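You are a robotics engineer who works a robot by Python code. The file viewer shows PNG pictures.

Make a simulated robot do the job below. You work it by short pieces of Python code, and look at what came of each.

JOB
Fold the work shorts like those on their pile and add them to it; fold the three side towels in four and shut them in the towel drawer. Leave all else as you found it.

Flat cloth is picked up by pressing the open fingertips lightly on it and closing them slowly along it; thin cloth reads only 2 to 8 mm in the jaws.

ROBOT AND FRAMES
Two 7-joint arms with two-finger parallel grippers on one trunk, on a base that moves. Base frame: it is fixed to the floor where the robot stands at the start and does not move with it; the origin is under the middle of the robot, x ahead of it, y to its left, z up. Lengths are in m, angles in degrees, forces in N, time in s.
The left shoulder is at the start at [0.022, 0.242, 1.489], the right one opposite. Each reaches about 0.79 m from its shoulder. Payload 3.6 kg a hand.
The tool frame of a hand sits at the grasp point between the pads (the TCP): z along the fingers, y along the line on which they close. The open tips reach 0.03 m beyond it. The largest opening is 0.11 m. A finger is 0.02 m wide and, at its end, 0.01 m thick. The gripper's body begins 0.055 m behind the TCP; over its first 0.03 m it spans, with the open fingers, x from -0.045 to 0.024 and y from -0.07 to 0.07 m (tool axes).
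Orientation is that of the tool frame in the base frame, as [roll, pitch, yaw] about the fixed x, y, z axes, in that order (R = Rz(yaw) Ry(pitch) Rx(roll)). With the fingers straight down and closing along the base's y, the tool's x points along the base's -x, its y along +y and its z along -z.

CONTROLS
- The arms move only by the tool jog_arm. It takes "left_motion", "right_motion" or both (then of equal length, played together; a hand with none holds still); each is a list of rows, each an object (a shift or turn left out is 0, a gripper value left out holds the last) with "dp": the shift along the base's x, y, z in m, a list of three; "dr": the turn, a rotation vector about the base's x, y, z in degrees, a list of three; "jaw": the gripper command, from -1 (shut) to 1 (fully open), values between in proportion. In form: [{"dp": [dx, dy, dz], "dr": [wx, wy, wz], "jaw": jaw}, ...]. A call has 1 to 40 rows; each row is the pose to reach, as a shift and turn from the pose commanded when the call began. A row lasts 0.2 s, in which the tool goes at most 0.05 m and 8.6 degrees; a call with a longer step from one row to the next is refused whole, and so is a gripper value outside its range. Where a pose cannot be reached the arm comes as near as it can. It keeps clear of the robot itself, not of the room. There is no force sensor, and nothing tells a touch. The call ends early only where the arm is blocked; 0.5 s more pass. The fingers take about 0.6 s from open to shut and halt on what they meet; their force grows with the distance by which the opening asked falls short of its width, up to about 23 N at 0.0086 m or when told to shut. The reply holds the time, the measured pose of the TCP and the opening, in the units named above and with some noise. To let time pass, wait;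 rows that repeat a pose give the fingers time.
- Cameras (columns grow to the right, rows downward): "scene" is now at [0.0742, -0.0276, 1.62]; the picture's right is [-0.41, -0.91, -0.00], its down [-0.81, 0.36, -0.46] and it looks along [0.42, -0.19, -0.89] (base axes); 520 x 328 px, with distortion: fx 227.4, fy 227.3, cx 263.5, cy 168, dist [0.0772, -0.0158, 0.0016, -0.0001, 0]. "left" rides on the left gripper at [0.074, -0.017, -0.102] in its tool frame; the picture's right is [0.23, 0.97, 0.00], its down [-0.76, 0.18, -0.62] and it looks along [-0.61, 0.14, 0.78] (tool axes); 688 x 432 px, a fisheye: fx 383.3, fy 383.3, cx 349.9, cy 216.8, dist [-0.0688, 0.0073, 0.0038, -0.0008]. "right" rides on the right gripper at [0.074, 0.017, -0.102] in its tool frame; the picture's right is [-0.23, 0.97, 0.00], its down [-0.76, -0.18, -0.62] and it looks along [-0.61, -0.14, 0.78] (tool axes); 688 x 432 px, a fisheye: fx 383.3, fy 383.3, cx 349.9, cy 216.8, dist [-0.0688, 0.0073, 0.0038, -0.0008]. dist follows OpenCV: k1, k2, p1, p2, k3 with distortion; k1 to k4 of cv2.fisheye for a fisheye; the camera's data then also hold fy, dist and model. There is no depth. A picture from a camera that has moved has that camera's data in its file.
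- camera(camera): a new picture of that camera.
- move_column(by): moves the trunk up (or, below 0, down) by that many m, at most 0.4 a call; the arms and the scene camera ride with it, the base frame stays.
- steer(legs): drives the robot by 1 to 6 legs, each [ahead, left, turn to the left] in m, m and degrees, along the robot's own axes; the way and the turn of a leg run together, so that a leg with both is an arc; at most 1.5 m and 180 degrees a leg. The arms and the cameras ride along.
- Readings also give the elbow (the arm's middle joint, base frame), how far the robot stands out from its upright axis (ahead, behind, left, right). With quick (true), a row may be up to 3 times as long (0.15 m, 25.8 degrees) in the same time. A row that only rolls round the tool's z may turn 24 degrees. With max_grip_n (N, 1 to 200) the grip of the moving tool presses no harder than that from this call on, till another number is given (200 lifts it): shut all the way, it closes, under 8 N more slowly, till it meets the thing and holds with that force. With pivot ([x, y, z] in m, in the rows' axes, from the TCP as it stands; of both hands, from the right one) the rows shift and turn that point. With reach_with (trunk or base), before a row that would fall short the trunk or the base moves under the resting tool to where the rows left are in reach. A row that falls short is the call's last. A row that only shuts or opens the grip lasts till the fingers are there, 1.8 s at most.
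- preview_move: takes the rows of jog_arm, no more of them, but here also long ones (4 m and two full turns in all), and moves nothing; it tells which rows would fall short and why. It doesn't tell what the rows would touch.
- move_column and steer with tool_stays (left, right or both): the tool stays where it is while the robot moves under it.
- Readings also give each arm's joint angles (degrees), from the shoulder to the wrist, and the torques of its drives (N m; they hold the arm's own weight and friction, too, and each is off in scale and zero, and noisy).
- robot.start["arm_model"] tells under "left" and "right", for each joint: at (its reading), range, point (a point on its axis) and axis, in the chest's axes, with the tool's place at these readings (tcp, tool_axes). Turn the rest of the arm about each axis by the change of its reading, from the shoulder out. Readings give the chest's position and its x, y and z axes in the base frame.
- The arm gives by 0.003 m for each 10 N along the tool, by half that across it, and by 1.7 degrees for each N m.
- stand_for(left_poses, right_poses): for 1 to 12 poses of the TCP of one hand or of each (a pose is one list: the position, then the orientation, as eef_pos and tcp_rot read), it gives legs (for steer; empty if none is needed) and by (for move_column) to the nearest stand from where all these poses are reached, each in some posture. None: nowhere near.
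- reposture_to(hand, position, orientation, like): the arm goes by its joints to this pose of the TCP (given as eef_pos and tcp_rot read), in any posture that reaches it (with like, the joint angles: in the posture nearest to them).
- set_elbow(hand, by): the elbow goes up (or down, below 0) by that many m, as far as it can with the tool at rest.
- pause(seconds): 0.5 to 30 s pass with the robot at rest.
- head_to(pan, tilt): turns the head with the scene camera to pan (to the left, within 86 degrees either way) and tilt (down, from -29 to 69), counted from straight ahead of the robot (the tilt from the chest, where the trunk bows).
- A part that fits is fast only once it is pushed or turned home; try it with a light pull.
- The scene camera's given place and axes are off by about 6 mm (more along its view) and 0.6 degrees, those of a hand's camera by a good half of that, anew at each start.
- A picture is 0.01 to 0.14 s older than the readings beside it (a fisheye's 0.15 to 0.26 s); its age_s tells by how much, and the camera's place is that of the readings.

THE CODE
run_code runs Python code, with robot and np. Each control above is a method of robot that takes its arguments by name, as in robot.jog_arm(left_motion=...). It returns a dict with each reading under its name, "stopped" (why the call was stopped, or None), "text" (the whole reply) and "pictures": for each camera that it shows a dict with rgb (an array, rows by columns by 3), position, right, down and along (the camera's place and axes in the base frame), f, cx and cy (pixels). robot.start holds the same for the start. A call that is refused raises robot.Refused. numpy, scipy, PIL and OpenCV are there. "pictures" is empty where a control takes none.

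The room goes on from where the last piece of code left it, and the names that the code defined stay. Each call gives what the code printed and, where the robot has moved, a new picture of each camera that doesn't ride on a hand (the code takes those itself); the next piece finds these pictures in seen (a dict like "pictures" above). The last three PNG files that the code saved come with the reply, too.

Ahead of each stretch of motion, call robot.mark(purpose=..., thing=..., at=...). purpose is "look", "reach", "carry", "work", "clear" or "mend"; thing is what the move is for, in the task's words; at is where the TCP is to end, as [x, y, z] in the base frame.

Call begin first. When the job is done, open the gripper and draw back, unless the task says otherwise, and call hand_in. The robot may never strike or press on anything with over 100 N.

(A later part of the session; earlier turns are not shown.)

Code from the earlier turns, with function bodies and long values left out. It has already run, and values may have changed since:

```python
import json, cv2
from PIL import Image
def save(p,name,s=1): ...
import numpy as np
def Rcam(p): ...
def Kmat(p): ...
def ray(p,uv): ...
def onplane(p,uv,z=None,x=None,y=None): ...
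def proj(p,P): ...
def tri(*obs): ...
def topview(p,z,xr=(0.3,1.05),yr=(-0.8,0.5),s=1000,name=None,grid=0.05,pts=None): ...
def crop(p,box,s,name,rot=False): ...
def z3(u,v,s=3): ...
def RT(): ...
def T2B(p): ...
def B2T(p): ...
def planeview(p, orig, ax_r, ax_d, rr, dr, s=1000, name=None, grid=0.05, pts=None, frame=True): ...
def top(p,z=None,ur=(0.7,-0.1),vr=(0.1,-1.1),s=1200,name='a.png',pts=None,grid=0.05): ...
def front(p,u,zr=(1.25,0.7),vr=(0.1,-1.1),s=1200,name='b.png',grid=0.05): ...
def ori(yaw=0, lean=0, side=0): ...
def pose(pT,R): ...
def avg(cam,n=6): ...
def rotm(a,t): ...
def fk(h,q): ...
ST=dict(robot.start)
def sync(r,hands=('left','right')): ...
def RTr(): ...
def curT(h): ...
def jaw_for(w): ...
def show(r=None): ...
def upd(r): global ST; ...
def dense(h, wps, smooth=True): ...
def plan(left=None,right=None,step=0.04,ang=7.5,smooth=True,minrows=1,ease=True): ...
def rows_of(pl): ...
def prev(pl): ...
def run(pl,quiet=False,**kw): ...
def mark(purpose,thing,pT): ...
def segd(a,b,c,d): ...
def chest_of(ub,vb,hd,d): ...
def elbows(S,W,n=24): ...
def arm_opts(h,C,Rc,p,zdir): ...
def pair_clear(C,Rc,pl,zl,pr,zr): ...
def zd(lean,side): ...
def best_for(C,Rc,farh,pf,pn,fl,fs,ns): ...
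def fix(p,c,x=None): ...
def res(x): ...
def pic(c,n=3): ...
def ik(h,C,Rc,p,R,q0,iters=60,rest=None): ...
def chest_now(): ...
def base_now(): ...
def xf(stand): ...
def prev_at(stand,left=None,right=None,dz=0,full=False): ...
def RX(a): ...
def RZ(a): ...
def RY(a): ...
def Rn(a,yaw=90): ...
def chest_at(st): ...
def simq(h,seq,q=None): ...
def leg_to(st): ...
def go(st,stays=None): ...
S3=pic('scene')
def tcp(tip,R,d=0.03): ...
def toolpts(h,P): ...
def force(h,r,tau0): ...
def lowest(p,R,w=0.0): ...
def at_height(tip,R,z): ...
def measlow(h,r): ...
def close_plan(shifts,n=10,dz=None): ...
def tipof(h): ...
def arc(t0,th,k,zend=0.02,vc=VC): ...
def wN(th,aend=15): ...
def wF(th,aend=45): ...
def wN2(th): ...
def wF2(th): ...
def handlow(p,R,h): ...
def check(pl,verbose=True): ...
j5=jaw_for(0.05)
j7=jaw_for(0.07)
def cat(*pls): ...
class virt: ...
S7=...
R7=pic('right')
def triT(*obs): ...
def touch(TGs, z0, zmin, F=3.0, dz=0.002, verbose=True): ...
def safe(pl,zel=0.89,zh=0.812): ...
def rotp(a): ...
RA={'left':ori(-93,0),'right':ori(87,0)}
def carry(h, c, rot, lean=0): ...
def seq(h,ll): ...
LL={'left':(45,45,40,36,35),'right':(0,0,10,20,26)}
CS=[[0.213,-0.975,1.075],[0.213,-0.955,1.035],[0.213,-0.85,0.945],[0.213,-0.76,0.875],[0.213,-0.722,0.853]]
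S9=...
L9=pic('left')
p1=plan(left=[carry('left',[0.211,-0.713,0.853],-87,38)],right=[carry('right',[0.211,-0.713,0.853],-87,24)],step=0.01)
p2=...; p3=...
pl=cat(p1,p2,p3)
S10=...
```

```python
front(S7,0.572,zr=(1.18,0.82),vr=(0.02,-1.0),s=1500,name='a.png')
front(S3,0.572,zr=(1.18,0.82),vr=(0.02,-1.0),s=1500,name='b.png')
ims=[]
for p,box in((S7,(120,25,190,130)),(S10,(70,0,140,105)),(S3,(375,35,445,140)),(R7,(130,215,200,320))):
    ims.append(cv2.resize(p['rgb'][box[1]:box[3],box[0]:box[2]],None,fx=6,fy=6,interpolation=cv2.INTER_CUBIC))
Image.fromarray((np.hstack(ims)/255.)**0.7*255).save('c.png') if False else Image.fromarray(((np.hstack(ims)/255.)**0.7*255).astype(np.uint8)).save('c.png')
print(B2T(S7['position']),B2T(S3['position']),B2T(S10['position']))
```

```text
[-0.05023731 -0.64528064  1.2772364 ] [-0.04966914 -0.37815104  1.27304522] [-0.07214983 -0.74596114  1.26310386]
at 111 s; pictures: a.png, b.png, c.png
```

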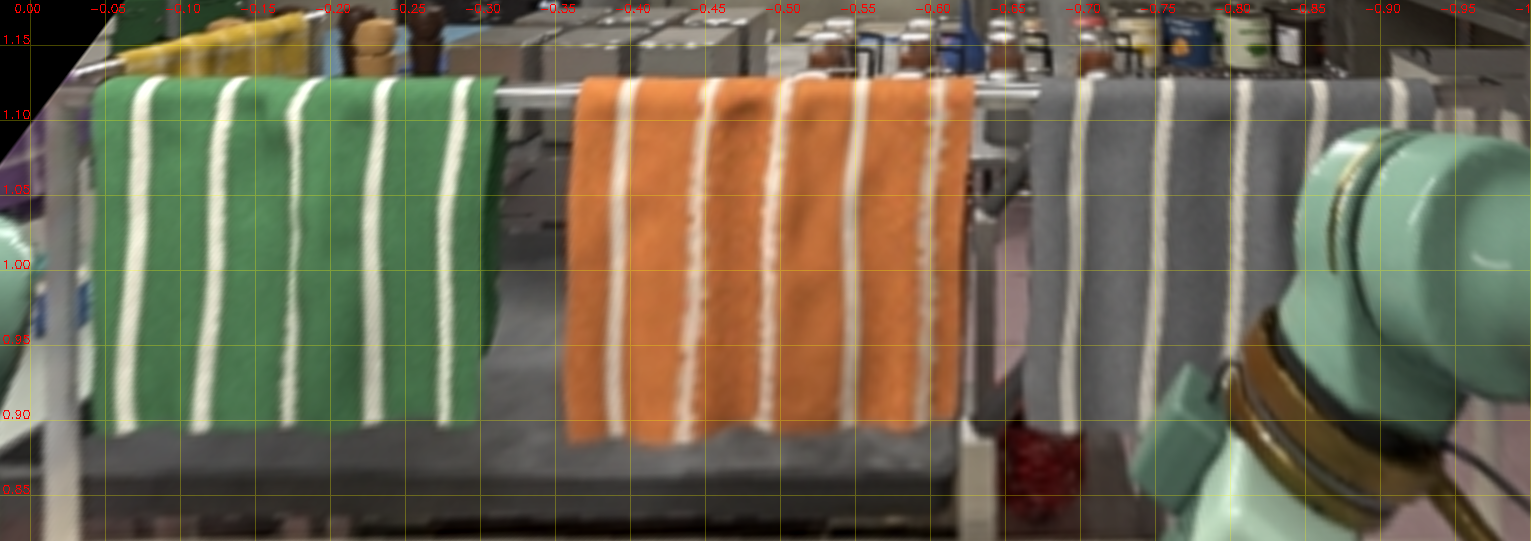

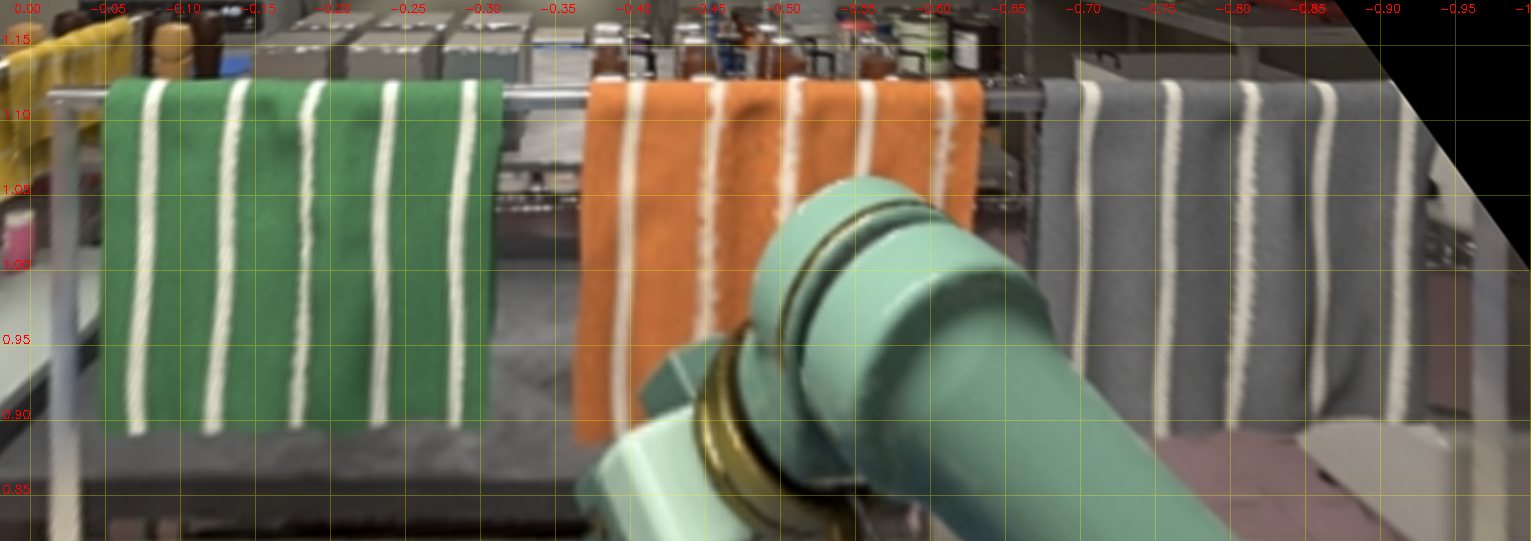

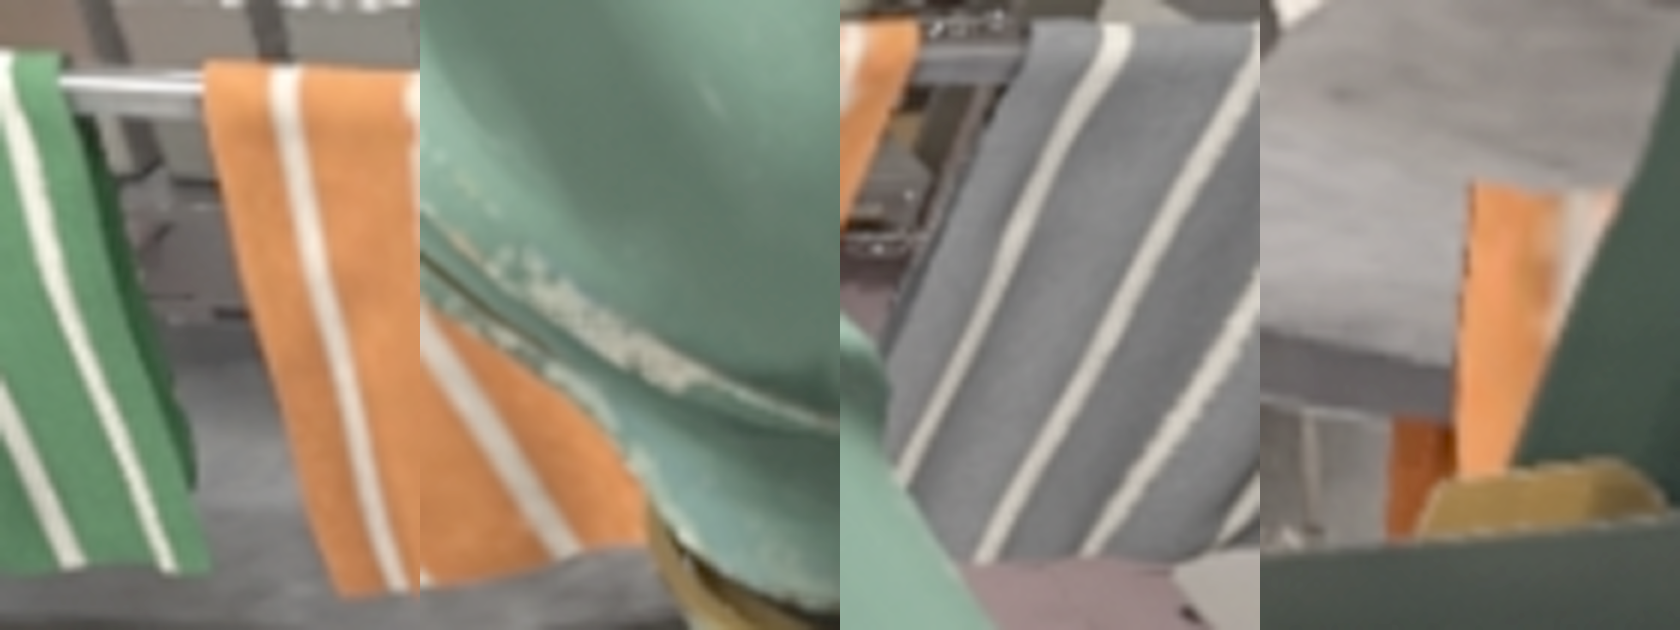

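```python
RB={'left':ori(-90,0),'right':ori(90,0)}
UR,ZR=0.562,1.117
def hold(h,c,half,rot,lean):
    # two-hand hold: tips at c -/+ half across, turned by rot about z; lean 0 = fingers down, 90 = level
    R=RZ(rot)*RY(-lean)*RB[h]; t=np.array(c,float)+RZ(rot).apply([0,half if h=='left' else -half,0]); return (tcp(t,R),R)
HW=0.108
def towel_seq(h,vt,vend,ul=0.176):
    L=h=='left'
    return [hold(h,[0.45,vt,ZR],HW,0,90),hold(h,[UR+0.012,vt,ZR],HW,0,90),hold(h,[0.36,vt*0.8+0.2*vend,1.13],HW,10,65),
            hold(h,[0.24,vend+0.12,1.07],HW,55,25 if L else 50),hold(h,[ul,vend+0.215,1.01],HW,90,5 if L else 45),
            hold(h,[ul,vend+0.1,0.90],HW,90,15 if L else 40),hold(h,[ul,vend,0.825],HW,90,22 if L else 30)]
for st,vt,ve in [((-0.25,-0.74,6),-0.806,-0.632),((-0.26,-0.72,4),-0.806,-0.632),((-0.28,-0.47,8),-0.50,-0.405),((-0.28,-0.22,8),-0.18,-0.18)]:
    print(st,prev_at(st,towel_seq('left',vt,ve),towel_seq('right',vt,ve)))
```

```text
(-0.25, -0.74, 6) every row is in reach
(-0.26, -0.72, 4) every row is in reach
(-0.28, -0.47, 8) every row is in reach
(-0.28, -0.22, 8) every row is in reach
at 111 s; pictures: scene
```

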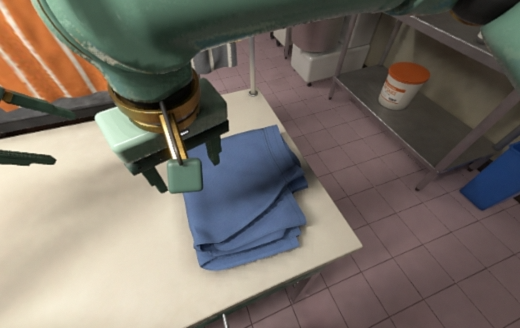

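```python
H2=('left','right')
vt=-0.806
mark('reach','grey side towel',hold('left',[UR+0.012,vt,ZR],HW,0,90)[0])
r=go((-0.255,-0.73,5))
pl=plan(**{h:[hold(h,[UR-0.06,vt,ZR],HW,0,90)+(jaw_for(0.055),)] for h in H2})
if safe(pl,zel=0.9,zh=0.87):
    r=run(pl)
    L11=pic('left'); R11=pic('right'); S11=pic('scene'); save(L11,'a.png',1.5); save(R11,'b.png',1.5); save(S11,'c.png',2.5)
```

```text
leg [-2.0e-03 -4.0e-02  1.7e+01] stopped None
t 112.5 stopped None
left T [ 0.2179 -0.4205  1.0096] err [0. 0. 0.] z [ 0.48 -0.38 -0.79] y [ 0.62 -0.48  0.61] w 0.0696 elb [-0.06 -0.22  0.98]
   q [48.6, 54.3, -12.3, 123.7, 113.5, -110.8, -51.9] tau [10.13, 6.5, 5.8, 2.0, -0.1, 0.35, 0.05]
right T [ 0.1341 -0.6455  1.023 ] err [0. 0. 0.] z [ 0.15  0.09 -0.98] y [-0.53  0.85  0.  ] w 0.0698 elb [ 0.16 -0.95  1.22]
   q [121.1, 6.8, -89.6, 108.2, 130.3, -101.2, 105.8] tau [12.5, 1.62, 7.07, -2.84, -0.21, 0.01, 0.04]
base T [-0.252 -0.73 ] 5.0 chest [-0.177 -0.724  1.122] bow 12.3 out [0.543, 0.328, 0.571, 0.31] trunk [-0.234, 0.529]
rows 15 | every row is in reach
left lowest elbow [ 0.053 -0.377  0.933] end [ 0.1  -0.52  0.98] lowest hand part [ 0.129 -0.413  1.011] q end [ 72.  -7. -43.  76.  -7. -67. -22.]
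right lowest elbow [ 0.114 -1.147  1.152] end [ 0.11 -1.15  1.15] lowest hand part [ 0.34  -0.872  1.043] q end [ 112.   46. -103.  102.   21.  -71.   28.]
t 116.8 stopped None
left T [ 0.4721 -0.6967  1.1144] err [ 0.1  1.3 -2.6] z [ 1.  0. -0.] y [0.   0.01 1.  ] w 0.0547 elb [ 0.1  -0.51  0.98]
   q [72.0, -6.6, -43.5, 76.2, -7.0, -66.9, -20.7] tau [16.65, -3.05, 4.02, 5.45, -0.61, 0.33, 0.02]
right T [ 0.4748 -0.911   1.1184] err [2.8 3.  1.4] z [1. 0. 0.] y [ 0. -0. -1.] w 0.0548 elb [ 0.11 -1.14  1.15]
   q [112.7, 45.0, -104.2, 101.5, 20.7, -70.9, 28.8] tau [16.16, -1.1, 8.08, -1.36, -0.77, -0.38, 0.03]
base T [-0.252 -0.73 ] 4.9 chest [-0.177 -0.724  1.122] bow 12.2 out [0.757, 0.328, 0.301, 0.514] trunk [-0.234, 0.529]
at 117 s; pictures: scene, a.png, b.png, c.png
```

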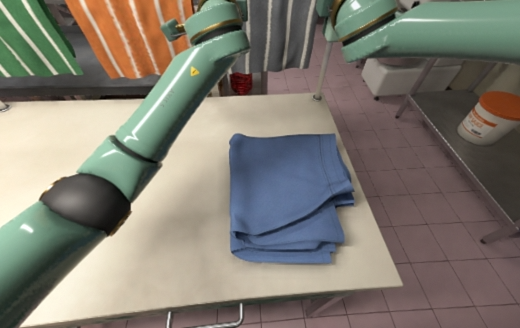

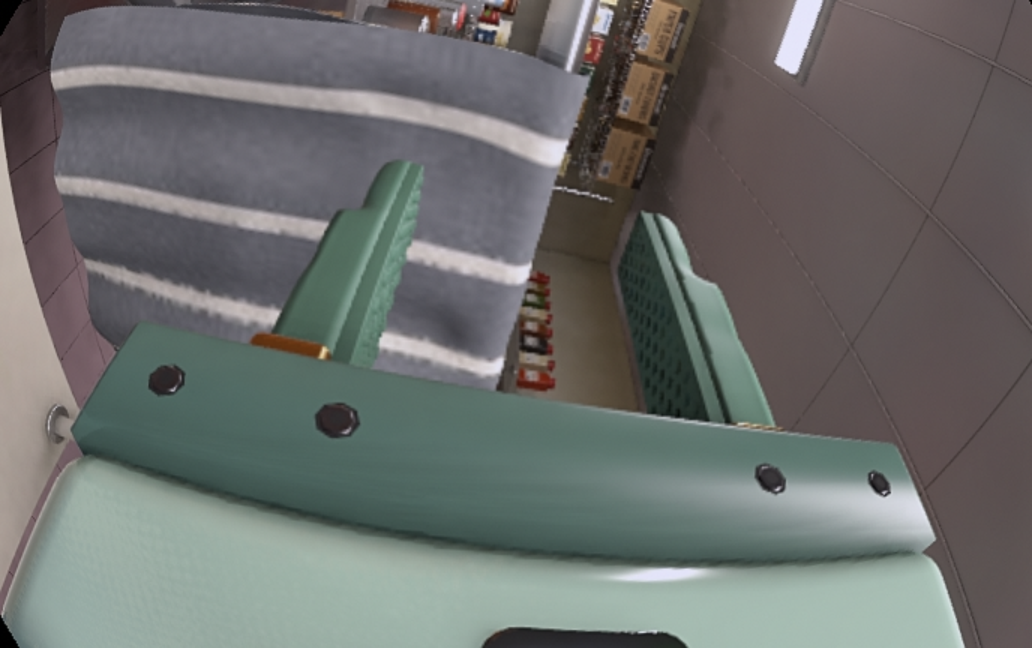

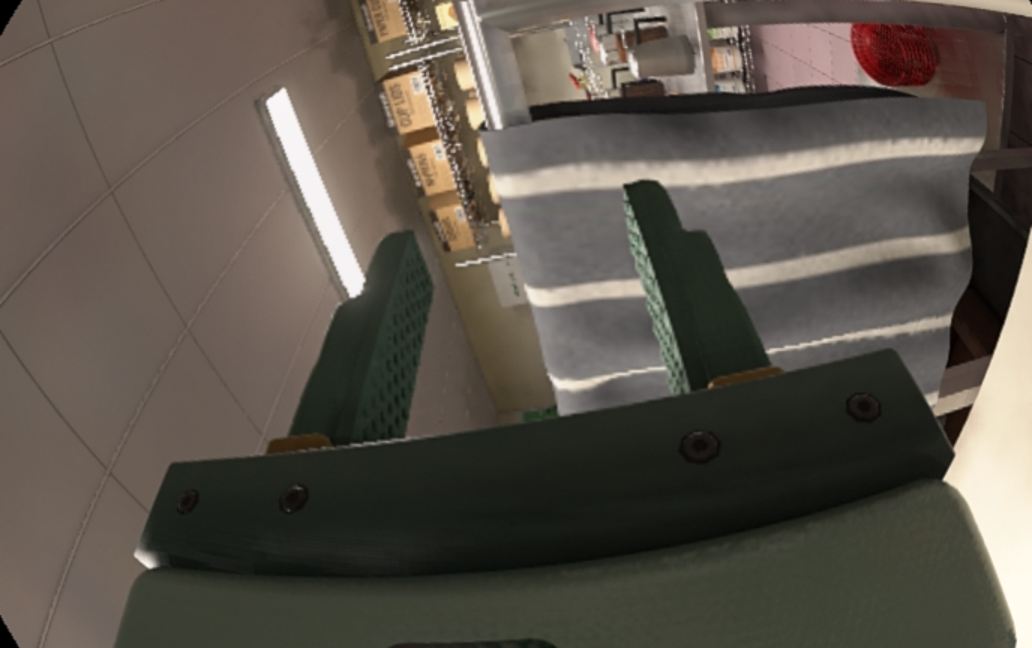

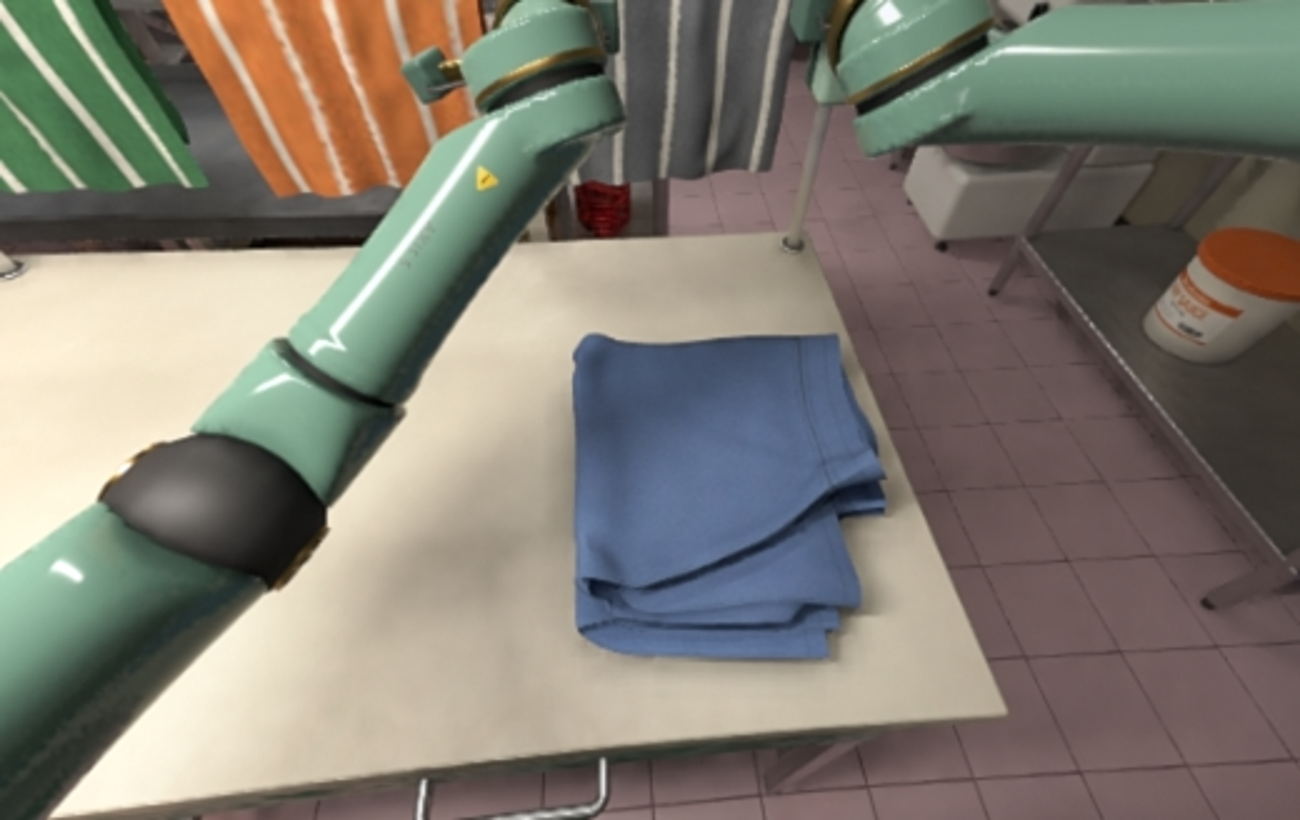

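```python
X,e=tri((L11,z3(490,367,1.5)),(R11,z3(565,385,1.5)));print('mid stripe near top',B2T(X).round(4),e)
X,e=tri((L11,z3(84,264,1.5)),(R11,z3(950,321,1.5)));print('mid stripe hem',B2T(X).round(4),e)
a=planeview(L11,[0.555,0,0],[0,1,0],[0,0,1],(-0.62,-1.0),(1.17,0.87),2000,'a.png',0.02)
b_=planeview(R11,[0.555,0,0],[0,1,0],[0,0,1],(-0.62,-1.0),(1.17,0.87),2000,'b.png',0.02)
print('back hem R',B2T(onplane(R11,z3(915,95,1.5),z=0.94)),'front hem R',B2T(onplane(R11,z3(983,101,1.5),z=0.90)))
for uv in((915,95),(983,101),(530,106)):
    d=RT().T@ray(R11,z3(*uv,1.5)); o=B2T(R11['position']); print(uv,[(o+d*(u-o[0])/d[0]).round(3).tolist() for u in(0.55,0.56,0.57,0.58)])
```

```text
mid stripe near top [ 0.5607 -0.801   1.1253] [0.0008 0.0008]
mid stripe hem [ 0.5611 -0.7877  0.9066] [0.0001 0.0001]
back hem R [ 0.58031395 -0.91217778  0.94      ] front hem R [ 0.57102355 -0.91228533  0.9       ]
(915, 95) [[0.55, -0.923, 0.963], [0.56, -0.92, 0.956], [0.57, -0.916, 0.948], [0.58, -0.912, 0.94]]
(983, 101) [[0.55, -0.92, 0.921], [0.56, -0.917, 0.911], [0.57, -0.913, 0.901], [0.58, -0.909, 0.891]]
(530, 106) [[0.55, -0.936, 1.111], [0.56, -0.933, 1.112], [0.57, -0.93, 1.113], [0.58, -0.927, 1.113]]
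at 117 s; pictures: a.png, b.png
```

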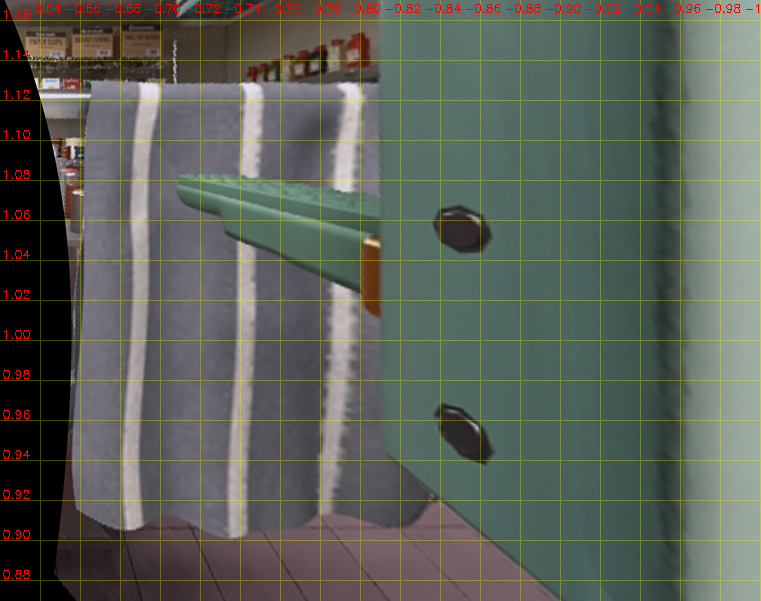

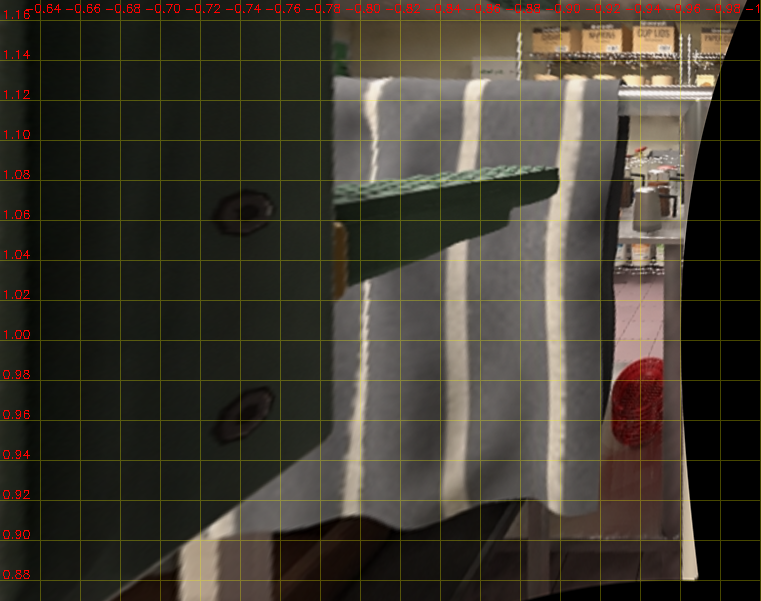

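```python
UR,ZR=0.568,1.1185; vt=-0.799
DZ={'left':0.002,'right':-0.001}; DU={'left':0.0,'right':-0.002}
def railp(h,du,vt,dz=0): return hold(h,[UR+du+DU[h],vt,ZR+DZ[h]+dz],HW,0,90)
pl=plan(**{h:[railp(h,-0.025,vt)+(jaw_for(0.05),),railp(h,0.012,vt)+(jaw_for(0.044),)] for h in H2},step=[0.02,0.012])
if safe(pl):
    r=run(pl,quiet=True)
    a=avg('left',2)
    mark('work','grey side towel, pinch at the rail',pl['left'][-1][0])
    r=run({h:[(curT(h)[0],curT(h)[1],-1.0)] for h in H2},max_grip_n=10)
    save(a,'a.png',1.5); save(avg('left',2),'b.png',1.5); save(avg('right',2),'c.png',1.5)
```

```text
rows 7 | every row is in reach
left lowest elbow [ 0.106 -0.514  0.988] end [ 0.12 -0.54  1.05] lowest hand part [ 0.425 -0.741  1.048] q end [ 86. -11. -45.  45. -13. -47. -16.]
right lowest elbow [ 0.117 -1.142  1.155] end [ 0.14 -1.1   1.16] lowest hand part [ 0.425 -0.867  1.047] q end [ 112.   35. -106.   80.   17.  -56.   26.]
t 121.2 stopped None
left T [ 0.5502 -0.6889  1.1203] err [ 0.2  2.1 -0.2] z [ 1. -0. -0.] y [0.   0.01 1.  ] w 0.0196 elb [ 0.12 -0.54  1.05]
   q [85.7, -11.4, -44.8, 44.6, -13.1, -46.5, -16.3] tau [19.94, -3.24, 3.37, 5.8, -0.64, 0.41, 0.01]
right T [ 0.5494 -0.9044  1.1199] err [1.4 2.6 2.4] z [1.   0.   0.01] y [ 0.01 -0.   -1.  ] w 0.0193 elb [ 0.14 -1.1   1.15]
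   q [111.2, 34.6, -105.0, 78.6, 16.0, -55.7, 25.9] tau [15.48, -0.36, 5.83, -1.25, -0.06, -0.06, 0.08]
base T [-0.252 -0.73 ] 4.9 chest [-0.177 -0.724  1.122] bow 12.2 out [0.836, 0.328, 0.305, 0.469] trunk [-0.234, 0.529]
at 122 s; pictures: scene, a.png, b.png, c.png
```

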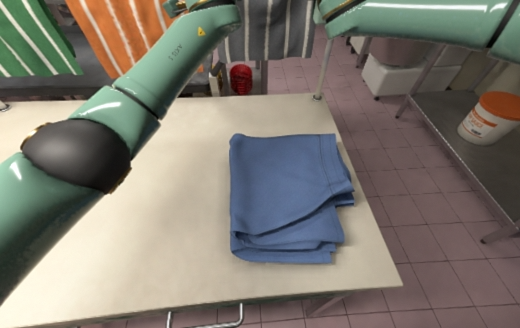

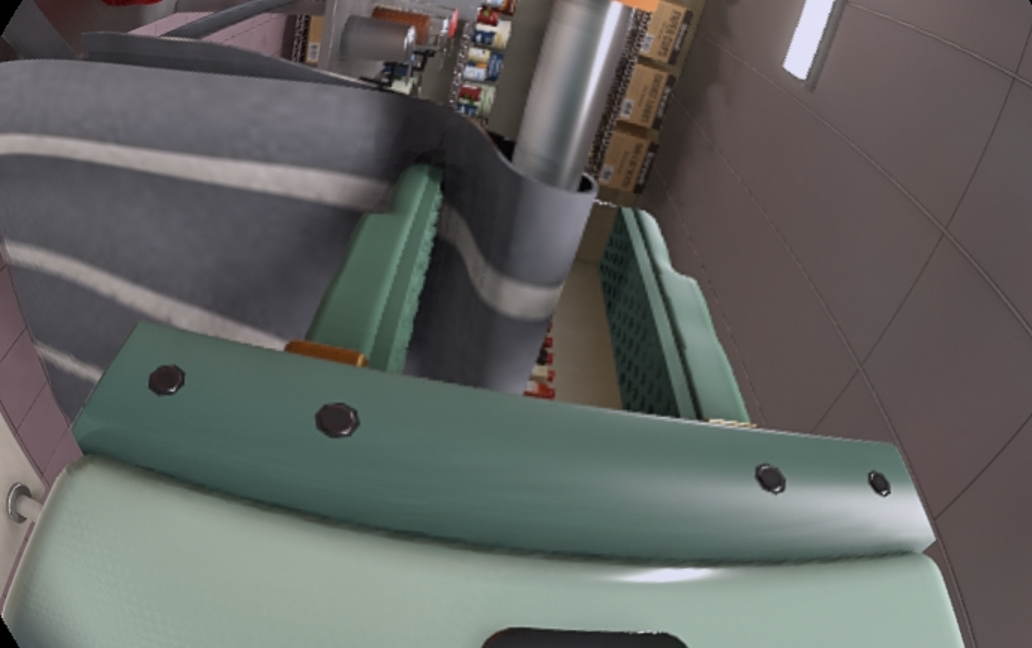

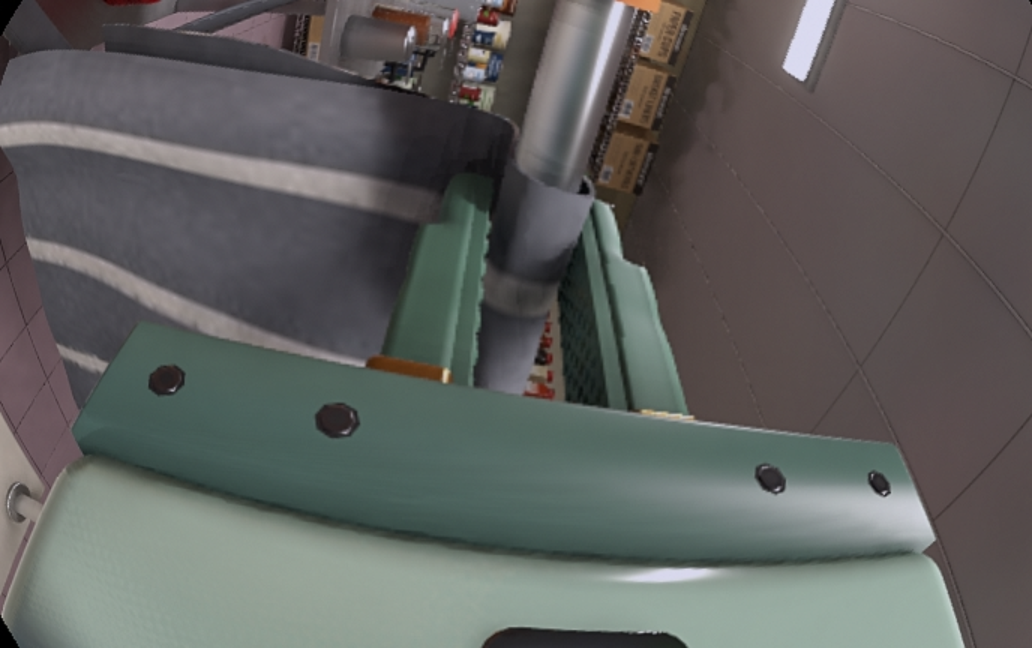

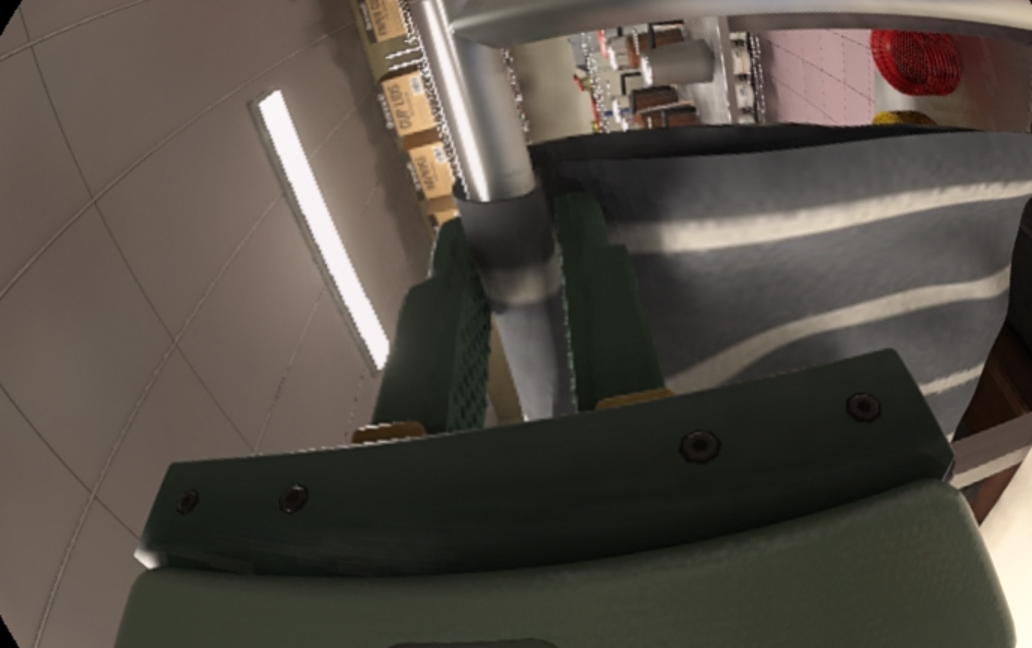

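```python
pl=plan(**{h:[railp(h,-0.022,vt)] for h in H2},step=0.004,ease=False)
r=run(pl)
save(avg('left',2),'b.png',1.5); save(avg('right',2),'c.png',1.5)
```

```text
t 124.0 stopped None
left T [ 0.5183 -0.6909  1.1189] err [ 2.3  0.1 -1.6] z [1. 0. 0.] y [0.   0.01 1.  ] w 0.0029 elb [ 0.12 -0.52  1.01]
   q [79.1, -8.3, -43.2, 61.3, -9.1, -56.6, -20.1] tau [18.27, -2.42, 3.61, 5.63, -0.62, 0.29, 0.05]
right T [ 0.5169 -0.9061  1.1176] err [2.9 0.9 0.1] z [ 1. -0.  0.] y [ 0.  0. -1.] w 0.0029 elb [ 0.13 -1.12  1.16]
   q [113.4, 39.3, -105.7, 89.8, 19.5, -63.2, 27.7] tau [17.28, -0.94, 7.81, -2.14, -0.73, -0.41, 0.03]
base T [-0.252 -0.73 ] 4.9 chest [-0.175 -0.723  1.118] bow 12.4 out [0.803, 0.328, 0.302, 0.491] trunk [-0.234, 0.529]
at 125 s; pictures: scene, b.png, c.png
```

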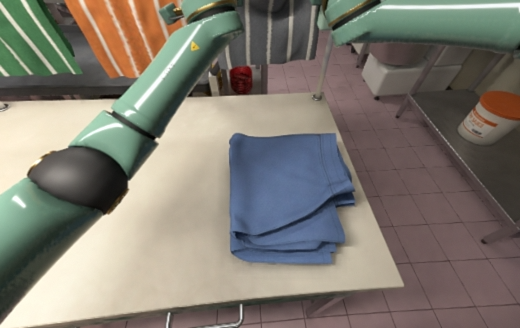

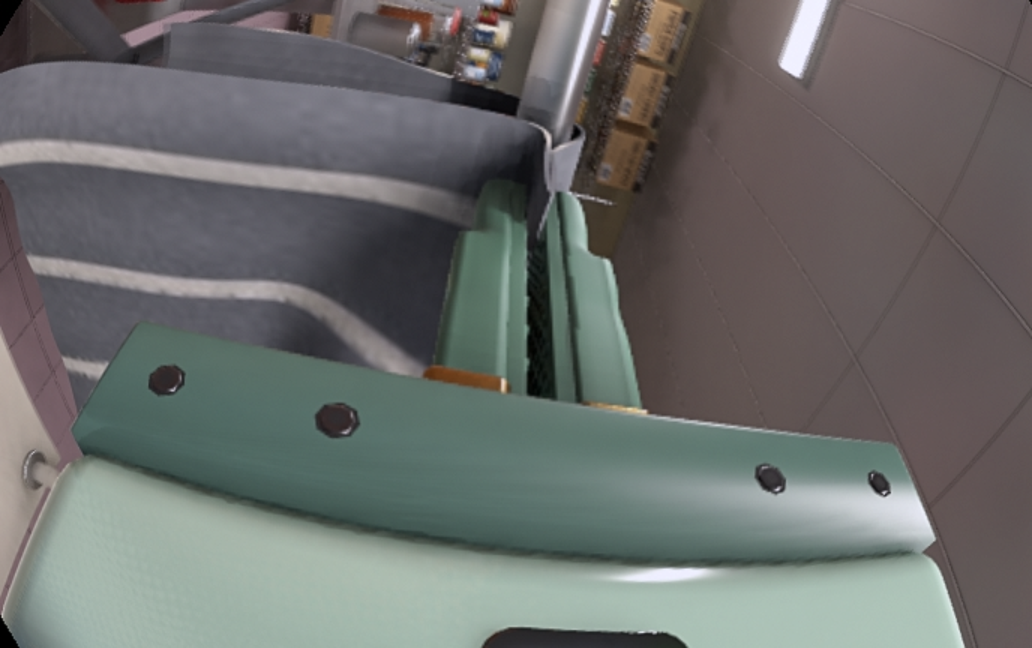

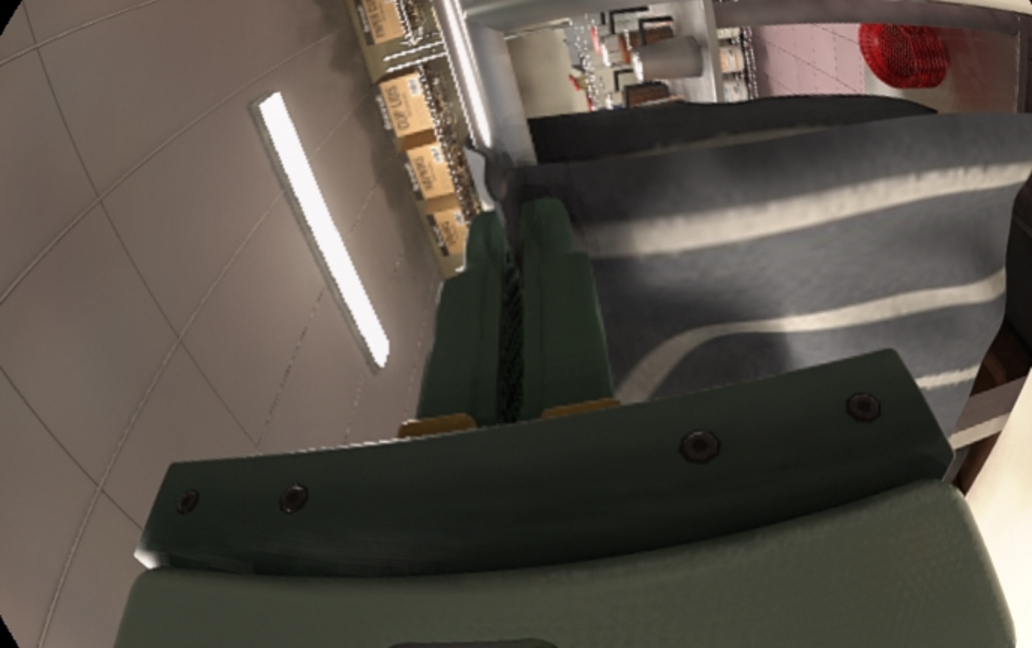

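```python
ul=0.176
def off_rail(h,vt,vend):
    L=h=='left'; vs=vend+0.225
    return [hold(h,[0.48,vt,1.15],HW,0,82),hold(h,[0.385,vt+0.05*(vs-vt),1.18],HW,3,65),hold(h,[0.29,vt+0.5*(vs-vt),1.12],HW,40,35 if L else 55),hold(h,[ul,vs,1.015],HW,90,5 if L else 45)]
def lay(h,vend):
    L=h=='left'
    return [hold(h,[ul,vend+0.19,0.975],HW,90,8 if L else 45),hold(h,[ul,vend+0.10,0.895],HW,90,15 if L else 38),hold(h,[ul,vend+0.03,0.84],HW,90,20 if L else 30),hold(h,[ul,vend,0.826],HW,90,22 if L else 27)]
vend=-0.632
p1=plan(**{h:off_rail(h,vt,vend) for h in H2},step=[0.025,0.03,0.035,0.035],ang=6.5)
with virt(p1): p2=plan(**{h:lay(h,vend) for h in H2},step=0.024)
if safe(cat(p1,p2),zel=0.89,zh=0.85):
    mark('carry','grey side towel',p2['left'][-1][0])
    r=run(p1,max_grip_n=200)
    S12=pic('scene'); L12=pic('left'); R12=pic('right'); save(S12,'a.png',2.5); save(L12,'b.png',1.5); save(R12,'c.png',1.5)
```

```text
rows 39 | every row is in reach
left lowest elbow [-0.164 -0.6    0.825] end [-0.22 -0.61  0.83] lowest hand part [ 0.113 -0.729  0.879] q end [  -3.  -21.  -42.  127.   13. -162.   71.]
right lowest elbow [ 0.174 -0.989  1.074] end [ 0.17 -0.99  1.08] lowest hand part [ 0.239 -0.733  0.87 ] q end [ 96.  16. -98.  83. 111. -64. -94.]
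at 125 s; pictures: scene
```

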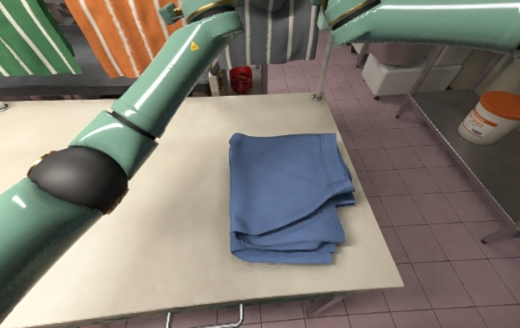

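```python
def q_elbow(h,by,q=None):
    C,Rc=chest_now(); q=np.array(ST[h+'_joint angles']) if q is None else np.array(q); t0,R0,pts,ax=fk(h,q); z0=(Rc@pts[3]+C)[2]
    for i in range(200):
        t,Rt,pts,ax=fk(h,q); J=np.r_[np.cross(ax,t-pts).T,ax.T]; n=np.linalg.svd(J)[2][-1]
        dz=(Rc@fk(h,q+n*0.5)[2][3]+C)[2]-(Rc@pts[3]+C)[2]
        q=q+n*np.sign(dz)*np.sign(by)*1.0; q,e,P=ik(h,C,Rc,Rc@t0+C,Rc@R0,q)
        if abs(P[3][2]-z0)>=abs(by): break
    return q
def elb_path(h,pl,q,every=4):
    C,Rc=chest_now(); out=[]
    for i,(p,R,j) in enumerate(pl[h]):
        q,e,pts=ik(h,C,Rc,p,R.as_matrix(),q)
        if i%every==0 or i==len(pl[h])-1: out.append(pts[3].round(2).tolist())
    print(h,out,q.round(0),round(e,4))
pl=cat(p1,p2)
for by in(0,0.05,0.1): elb_path('left',pl,q_elbow('left',by) if by else ST['left_joint angles'])
```

```text
left [[0.12, -0.52, 1.01], [0.11, -0.55, 1.0], [0.11, -0.58, 1.02], [0.08, -0.58, 0.96], [0.05, -0.58, 0.92], [0.13, -0.55, 1.07], [0.13, -0.55, 1.07], [0.1, -0.55, 0.99], [-0.2, -0.61, 0.83], [-0.22, -0.61, 0.83], [-0.22, -0.61, 0.83]] [  -3.  -21.  -42.  127.   13. -162.   71.] 0.0757
left [[0.13, -0.48, 1.06], [0.13, -0.47, 1.06], [0.12, -0.55, 1.03], [0.08, -0.58, 0.96], [0.05, -0.58, 0.92], [0.13, -0.55, 1.07], [0.13, -0.55, 1.07], [0.1, -0.55, 0.99], [-0.2, -0.61, 0.83], [-0.22, -0.61, 0.83], [-0.22, -0.61, 0.83]] [  -3.  -21.  -42.  127.   13. -162.   71.] 0.0757
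left [[0.14, -0.46, 1.12], [0.13, -0.43, 1.15], [0.12, -0.42, 1.18], [0.08, -0.36, 1.25], [0.02, -0.3, 1.27], [-0.03, -0.24, 1.24], [-0.09, -0.19, 1.19], [-0.02, -0.22, 1.2], [0.07, -0.31, 1.2], [0.13, -0.42, 1.16], [0.13, -0.46, 1.15]] [ 112.    4. -114.  121.  126. -103.  141.] 0.0004
at 125 s; pictures: none, as the robot has not moved
```

```python
def lay(h,vend):
    L=h=='left'
    return [hold(h,[ul,vend+0.19,0.975],HW,90,8 if L else 45),hold(h,[ul,vend+0.10,0.895],HW,90,15 if L else 36),hold(h,[ul,vend+0.03,0.84],HW,90,20 if L else 26),hold(h,[ul,vend,0.826],HW,90,22)]
mark('carry','grey side towel',hold('left',[ul,vend,0.826],HW,90,22)[0])
r=upd(robot.set_elbow(hand='left',by=0.14)); print(B2T(r['left_elbow']),r['left_grip_width'])
p1=plan(**{h:off_rail(h,vt,vend) for h in H2},step=[0.025,0.03,0.035,0.035],ang=6.5)
with virt(p1): p2=plan(**{h:lay(h,vend) for h in H2},step=0.024)
if safe(cat(p1,p2),zel=0.89,zh=0.85):
    r=run(p1,max_grip_n=200)
    S12=pic('scene'); L12=pic('left'); R12=pic('right'); save(S12,'a.png',2.5); save(L12,'b.png',1.5); save(R12,'c.png',1.5)
```

```text
[ 0.13308233 -0.47552126  1.1597    ] 0.0029
rows 39 | every row is in reach
left lowest elbow [ 0.132 -0.47   1.166] end [ 0.12 -0.49  1.21] lowest hand part [ 0.113 -0.729  0.879] q end [ 122.   -2. -123.  120.  125.  -86.  132.]
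right lowest elbow [ 0.174 -0.956  1.085] end [ 0.17 -0.98  1.09] lowest hand part [ 0.239 -0.729  0.879] q end [  98.   12. -100.   80.  113.  -68.  -91.]
t 132.5 stopped None
left T [ 0.0689 -0.4091  1.045 ] err [0.9 0.6 0.1] z [-0.01  0.09 -1.  ] y [0.   1.   0.09] w 0.0029 elb [-0.1  -0.19  1.22]
   q [153.1, 68.4, -118.1, 136.0, 153.8, -118.4, 98.6] tau [6.92, -5.41, 5.47, -1.91, 0.06, -0.14, 0.03]
right T [ 0.2854 -0.4264  1.0358] err [ 1.4  1.8 -0.4] z [ 0.    0.71 -0.7 ] y [-0.   -0.7  -0.71] w 0.0025 elb [ 0.13 -0.8   1.13]
   q [105.0, -20.4, -78.6, 39.0, 123.5, -68.2, -102.1] tau [16.33, 0.55, 5.04, 1.68, 0.2, 0.56, 0.05]
base T [-0.252 -0.73 ] 4.9 chest [-0.176 -0.724  1.119] bow 12.5 out [0.655, 0.328, 0.591, 0.31] trunk [-0.234, 0.529]
at 133 s; pictures: scene, a.png, b.png, c.png
```

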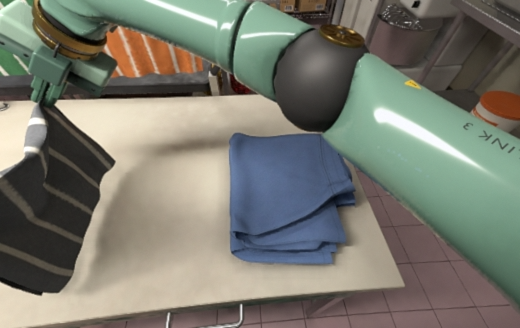

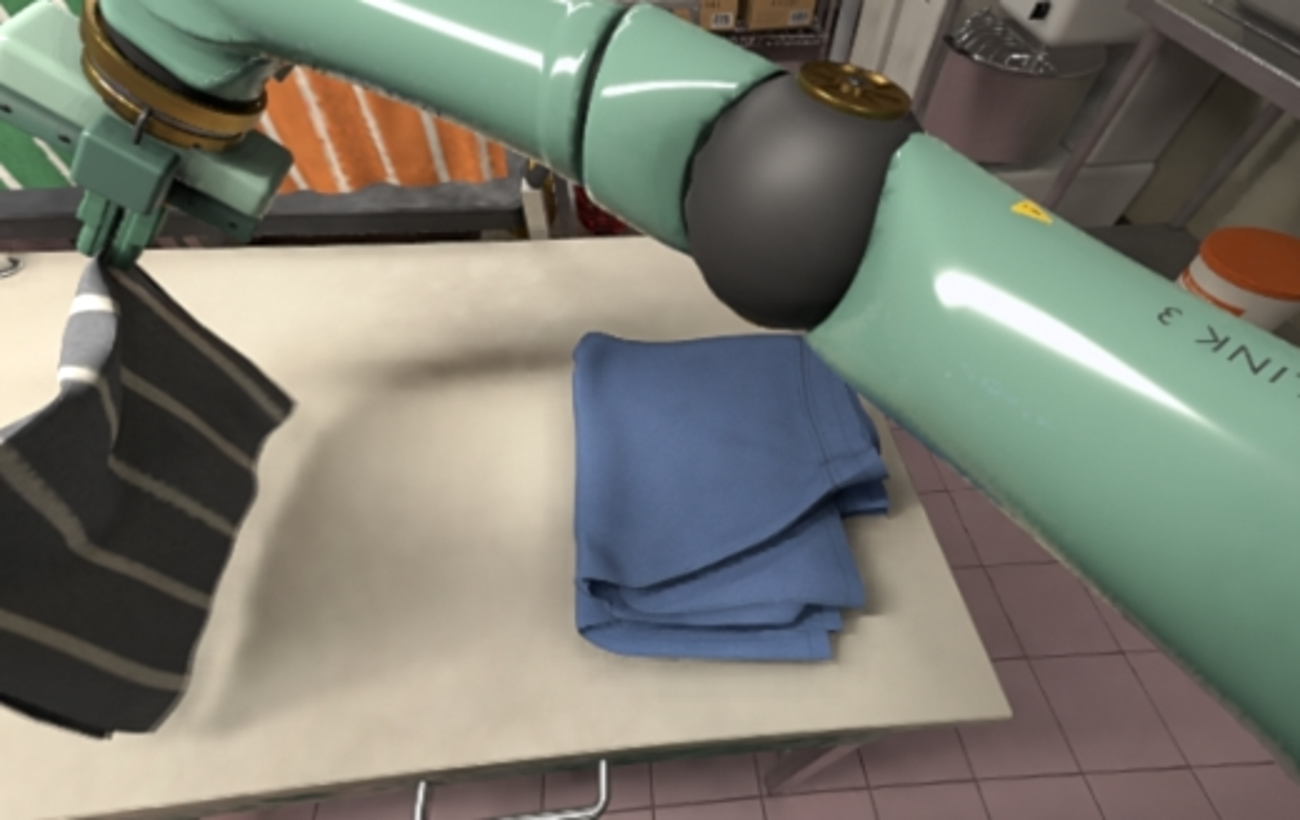

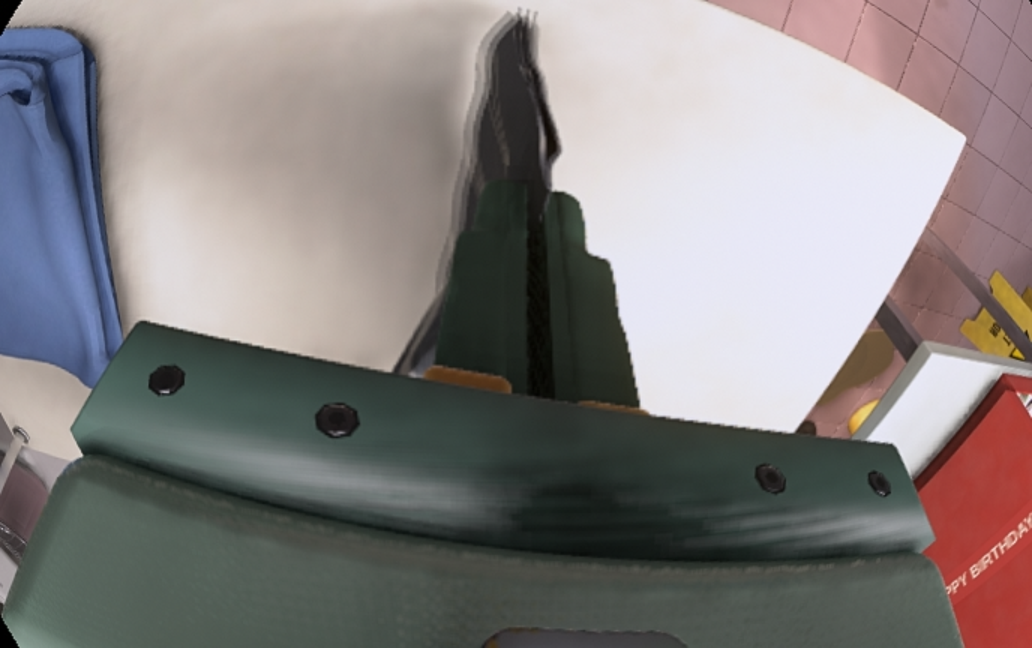

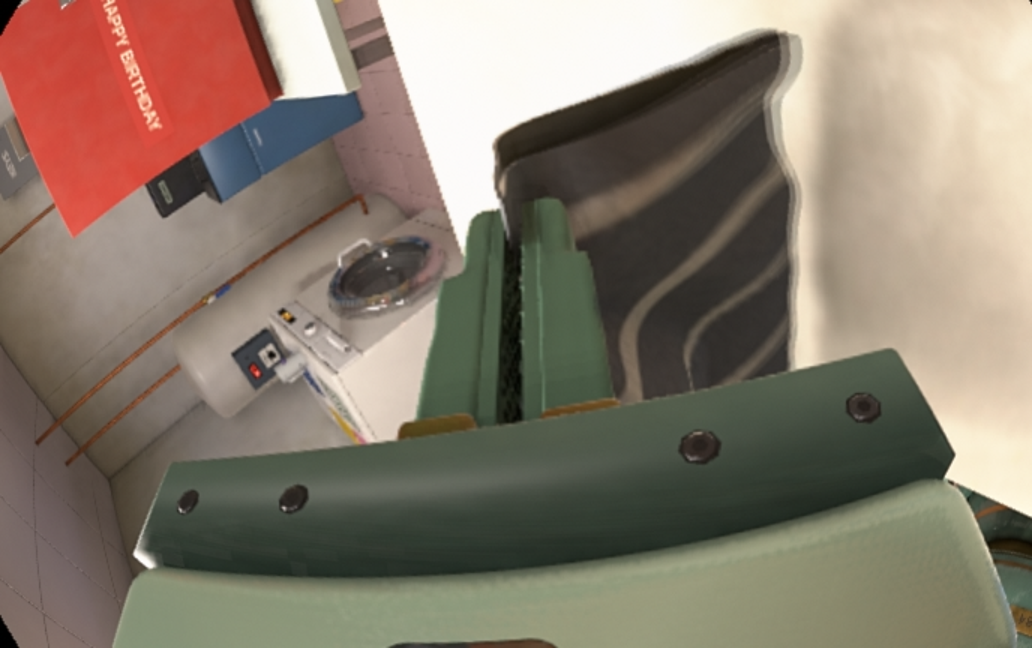

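```python
def lay(h,vend,hw=0.1105):
    L=h=='left'
    return [hold(h,[ul,vend+0.19,0.975],hw,90,8 if L else 45),hold(h,[ul,vend+0.10,0.895],hw,90,15 if L else 36),hold(h,[ul,vend+0.03,0.84],hw,90,20 if L else 26),hold(h,[ul,vend,0.824],hw,90,22)]
p2=plan(**{h:lay(h,vend) for h in H2},step=0.024)
r=run(p2)
S12=pic('scene'); L12=pic('left'); R12=pic('right'); save(S12,'a.png',2.5); save(L12,'b.png',1.5); save(R12,'c.png',1.5)
```

```text
t 138.2 stopped None
left T [ 0.0664 -0.6438  0.851 ] err [ 0.9 -0.5 -0.8] z [-0.01  0.37 -0.93] y [-0.    0.93  0.37] w 0.0029 elb [ 0.13 -0.48  1.19]
   q [116.5, 0.7, -119.6, 120.1, 124.7, -93.4, 136.3] tau [12.3, 1.67, 6.03, 0.68, 0.12, -0.14, 0.06]
right T [ 0.2879 -0.6416  0.8518] err [ 1.4  1.7 -0. ] z [ 0.    0.38 -0.93] y [-0.   -0.93 -0.38] w 0.0025 elb [ 0.17 -0.97  1.09]
   q [96.5, 11.8, -98.8, 78.5, 112.8, -68.4, -91.7] tau [17.55, -0.94, 7.52, -0.09, 0.12, 0.18, -0.02]
base T [-0.252 -0.73 ] 4.9 chest [-0.178 -0.724  1.124] bow 12.2 out [0.643, 0.328, 0.307, 0.345] trunk [-0.234, 0.529]
at 138 s; pictures: scene, a.png, b.png, c.png
```

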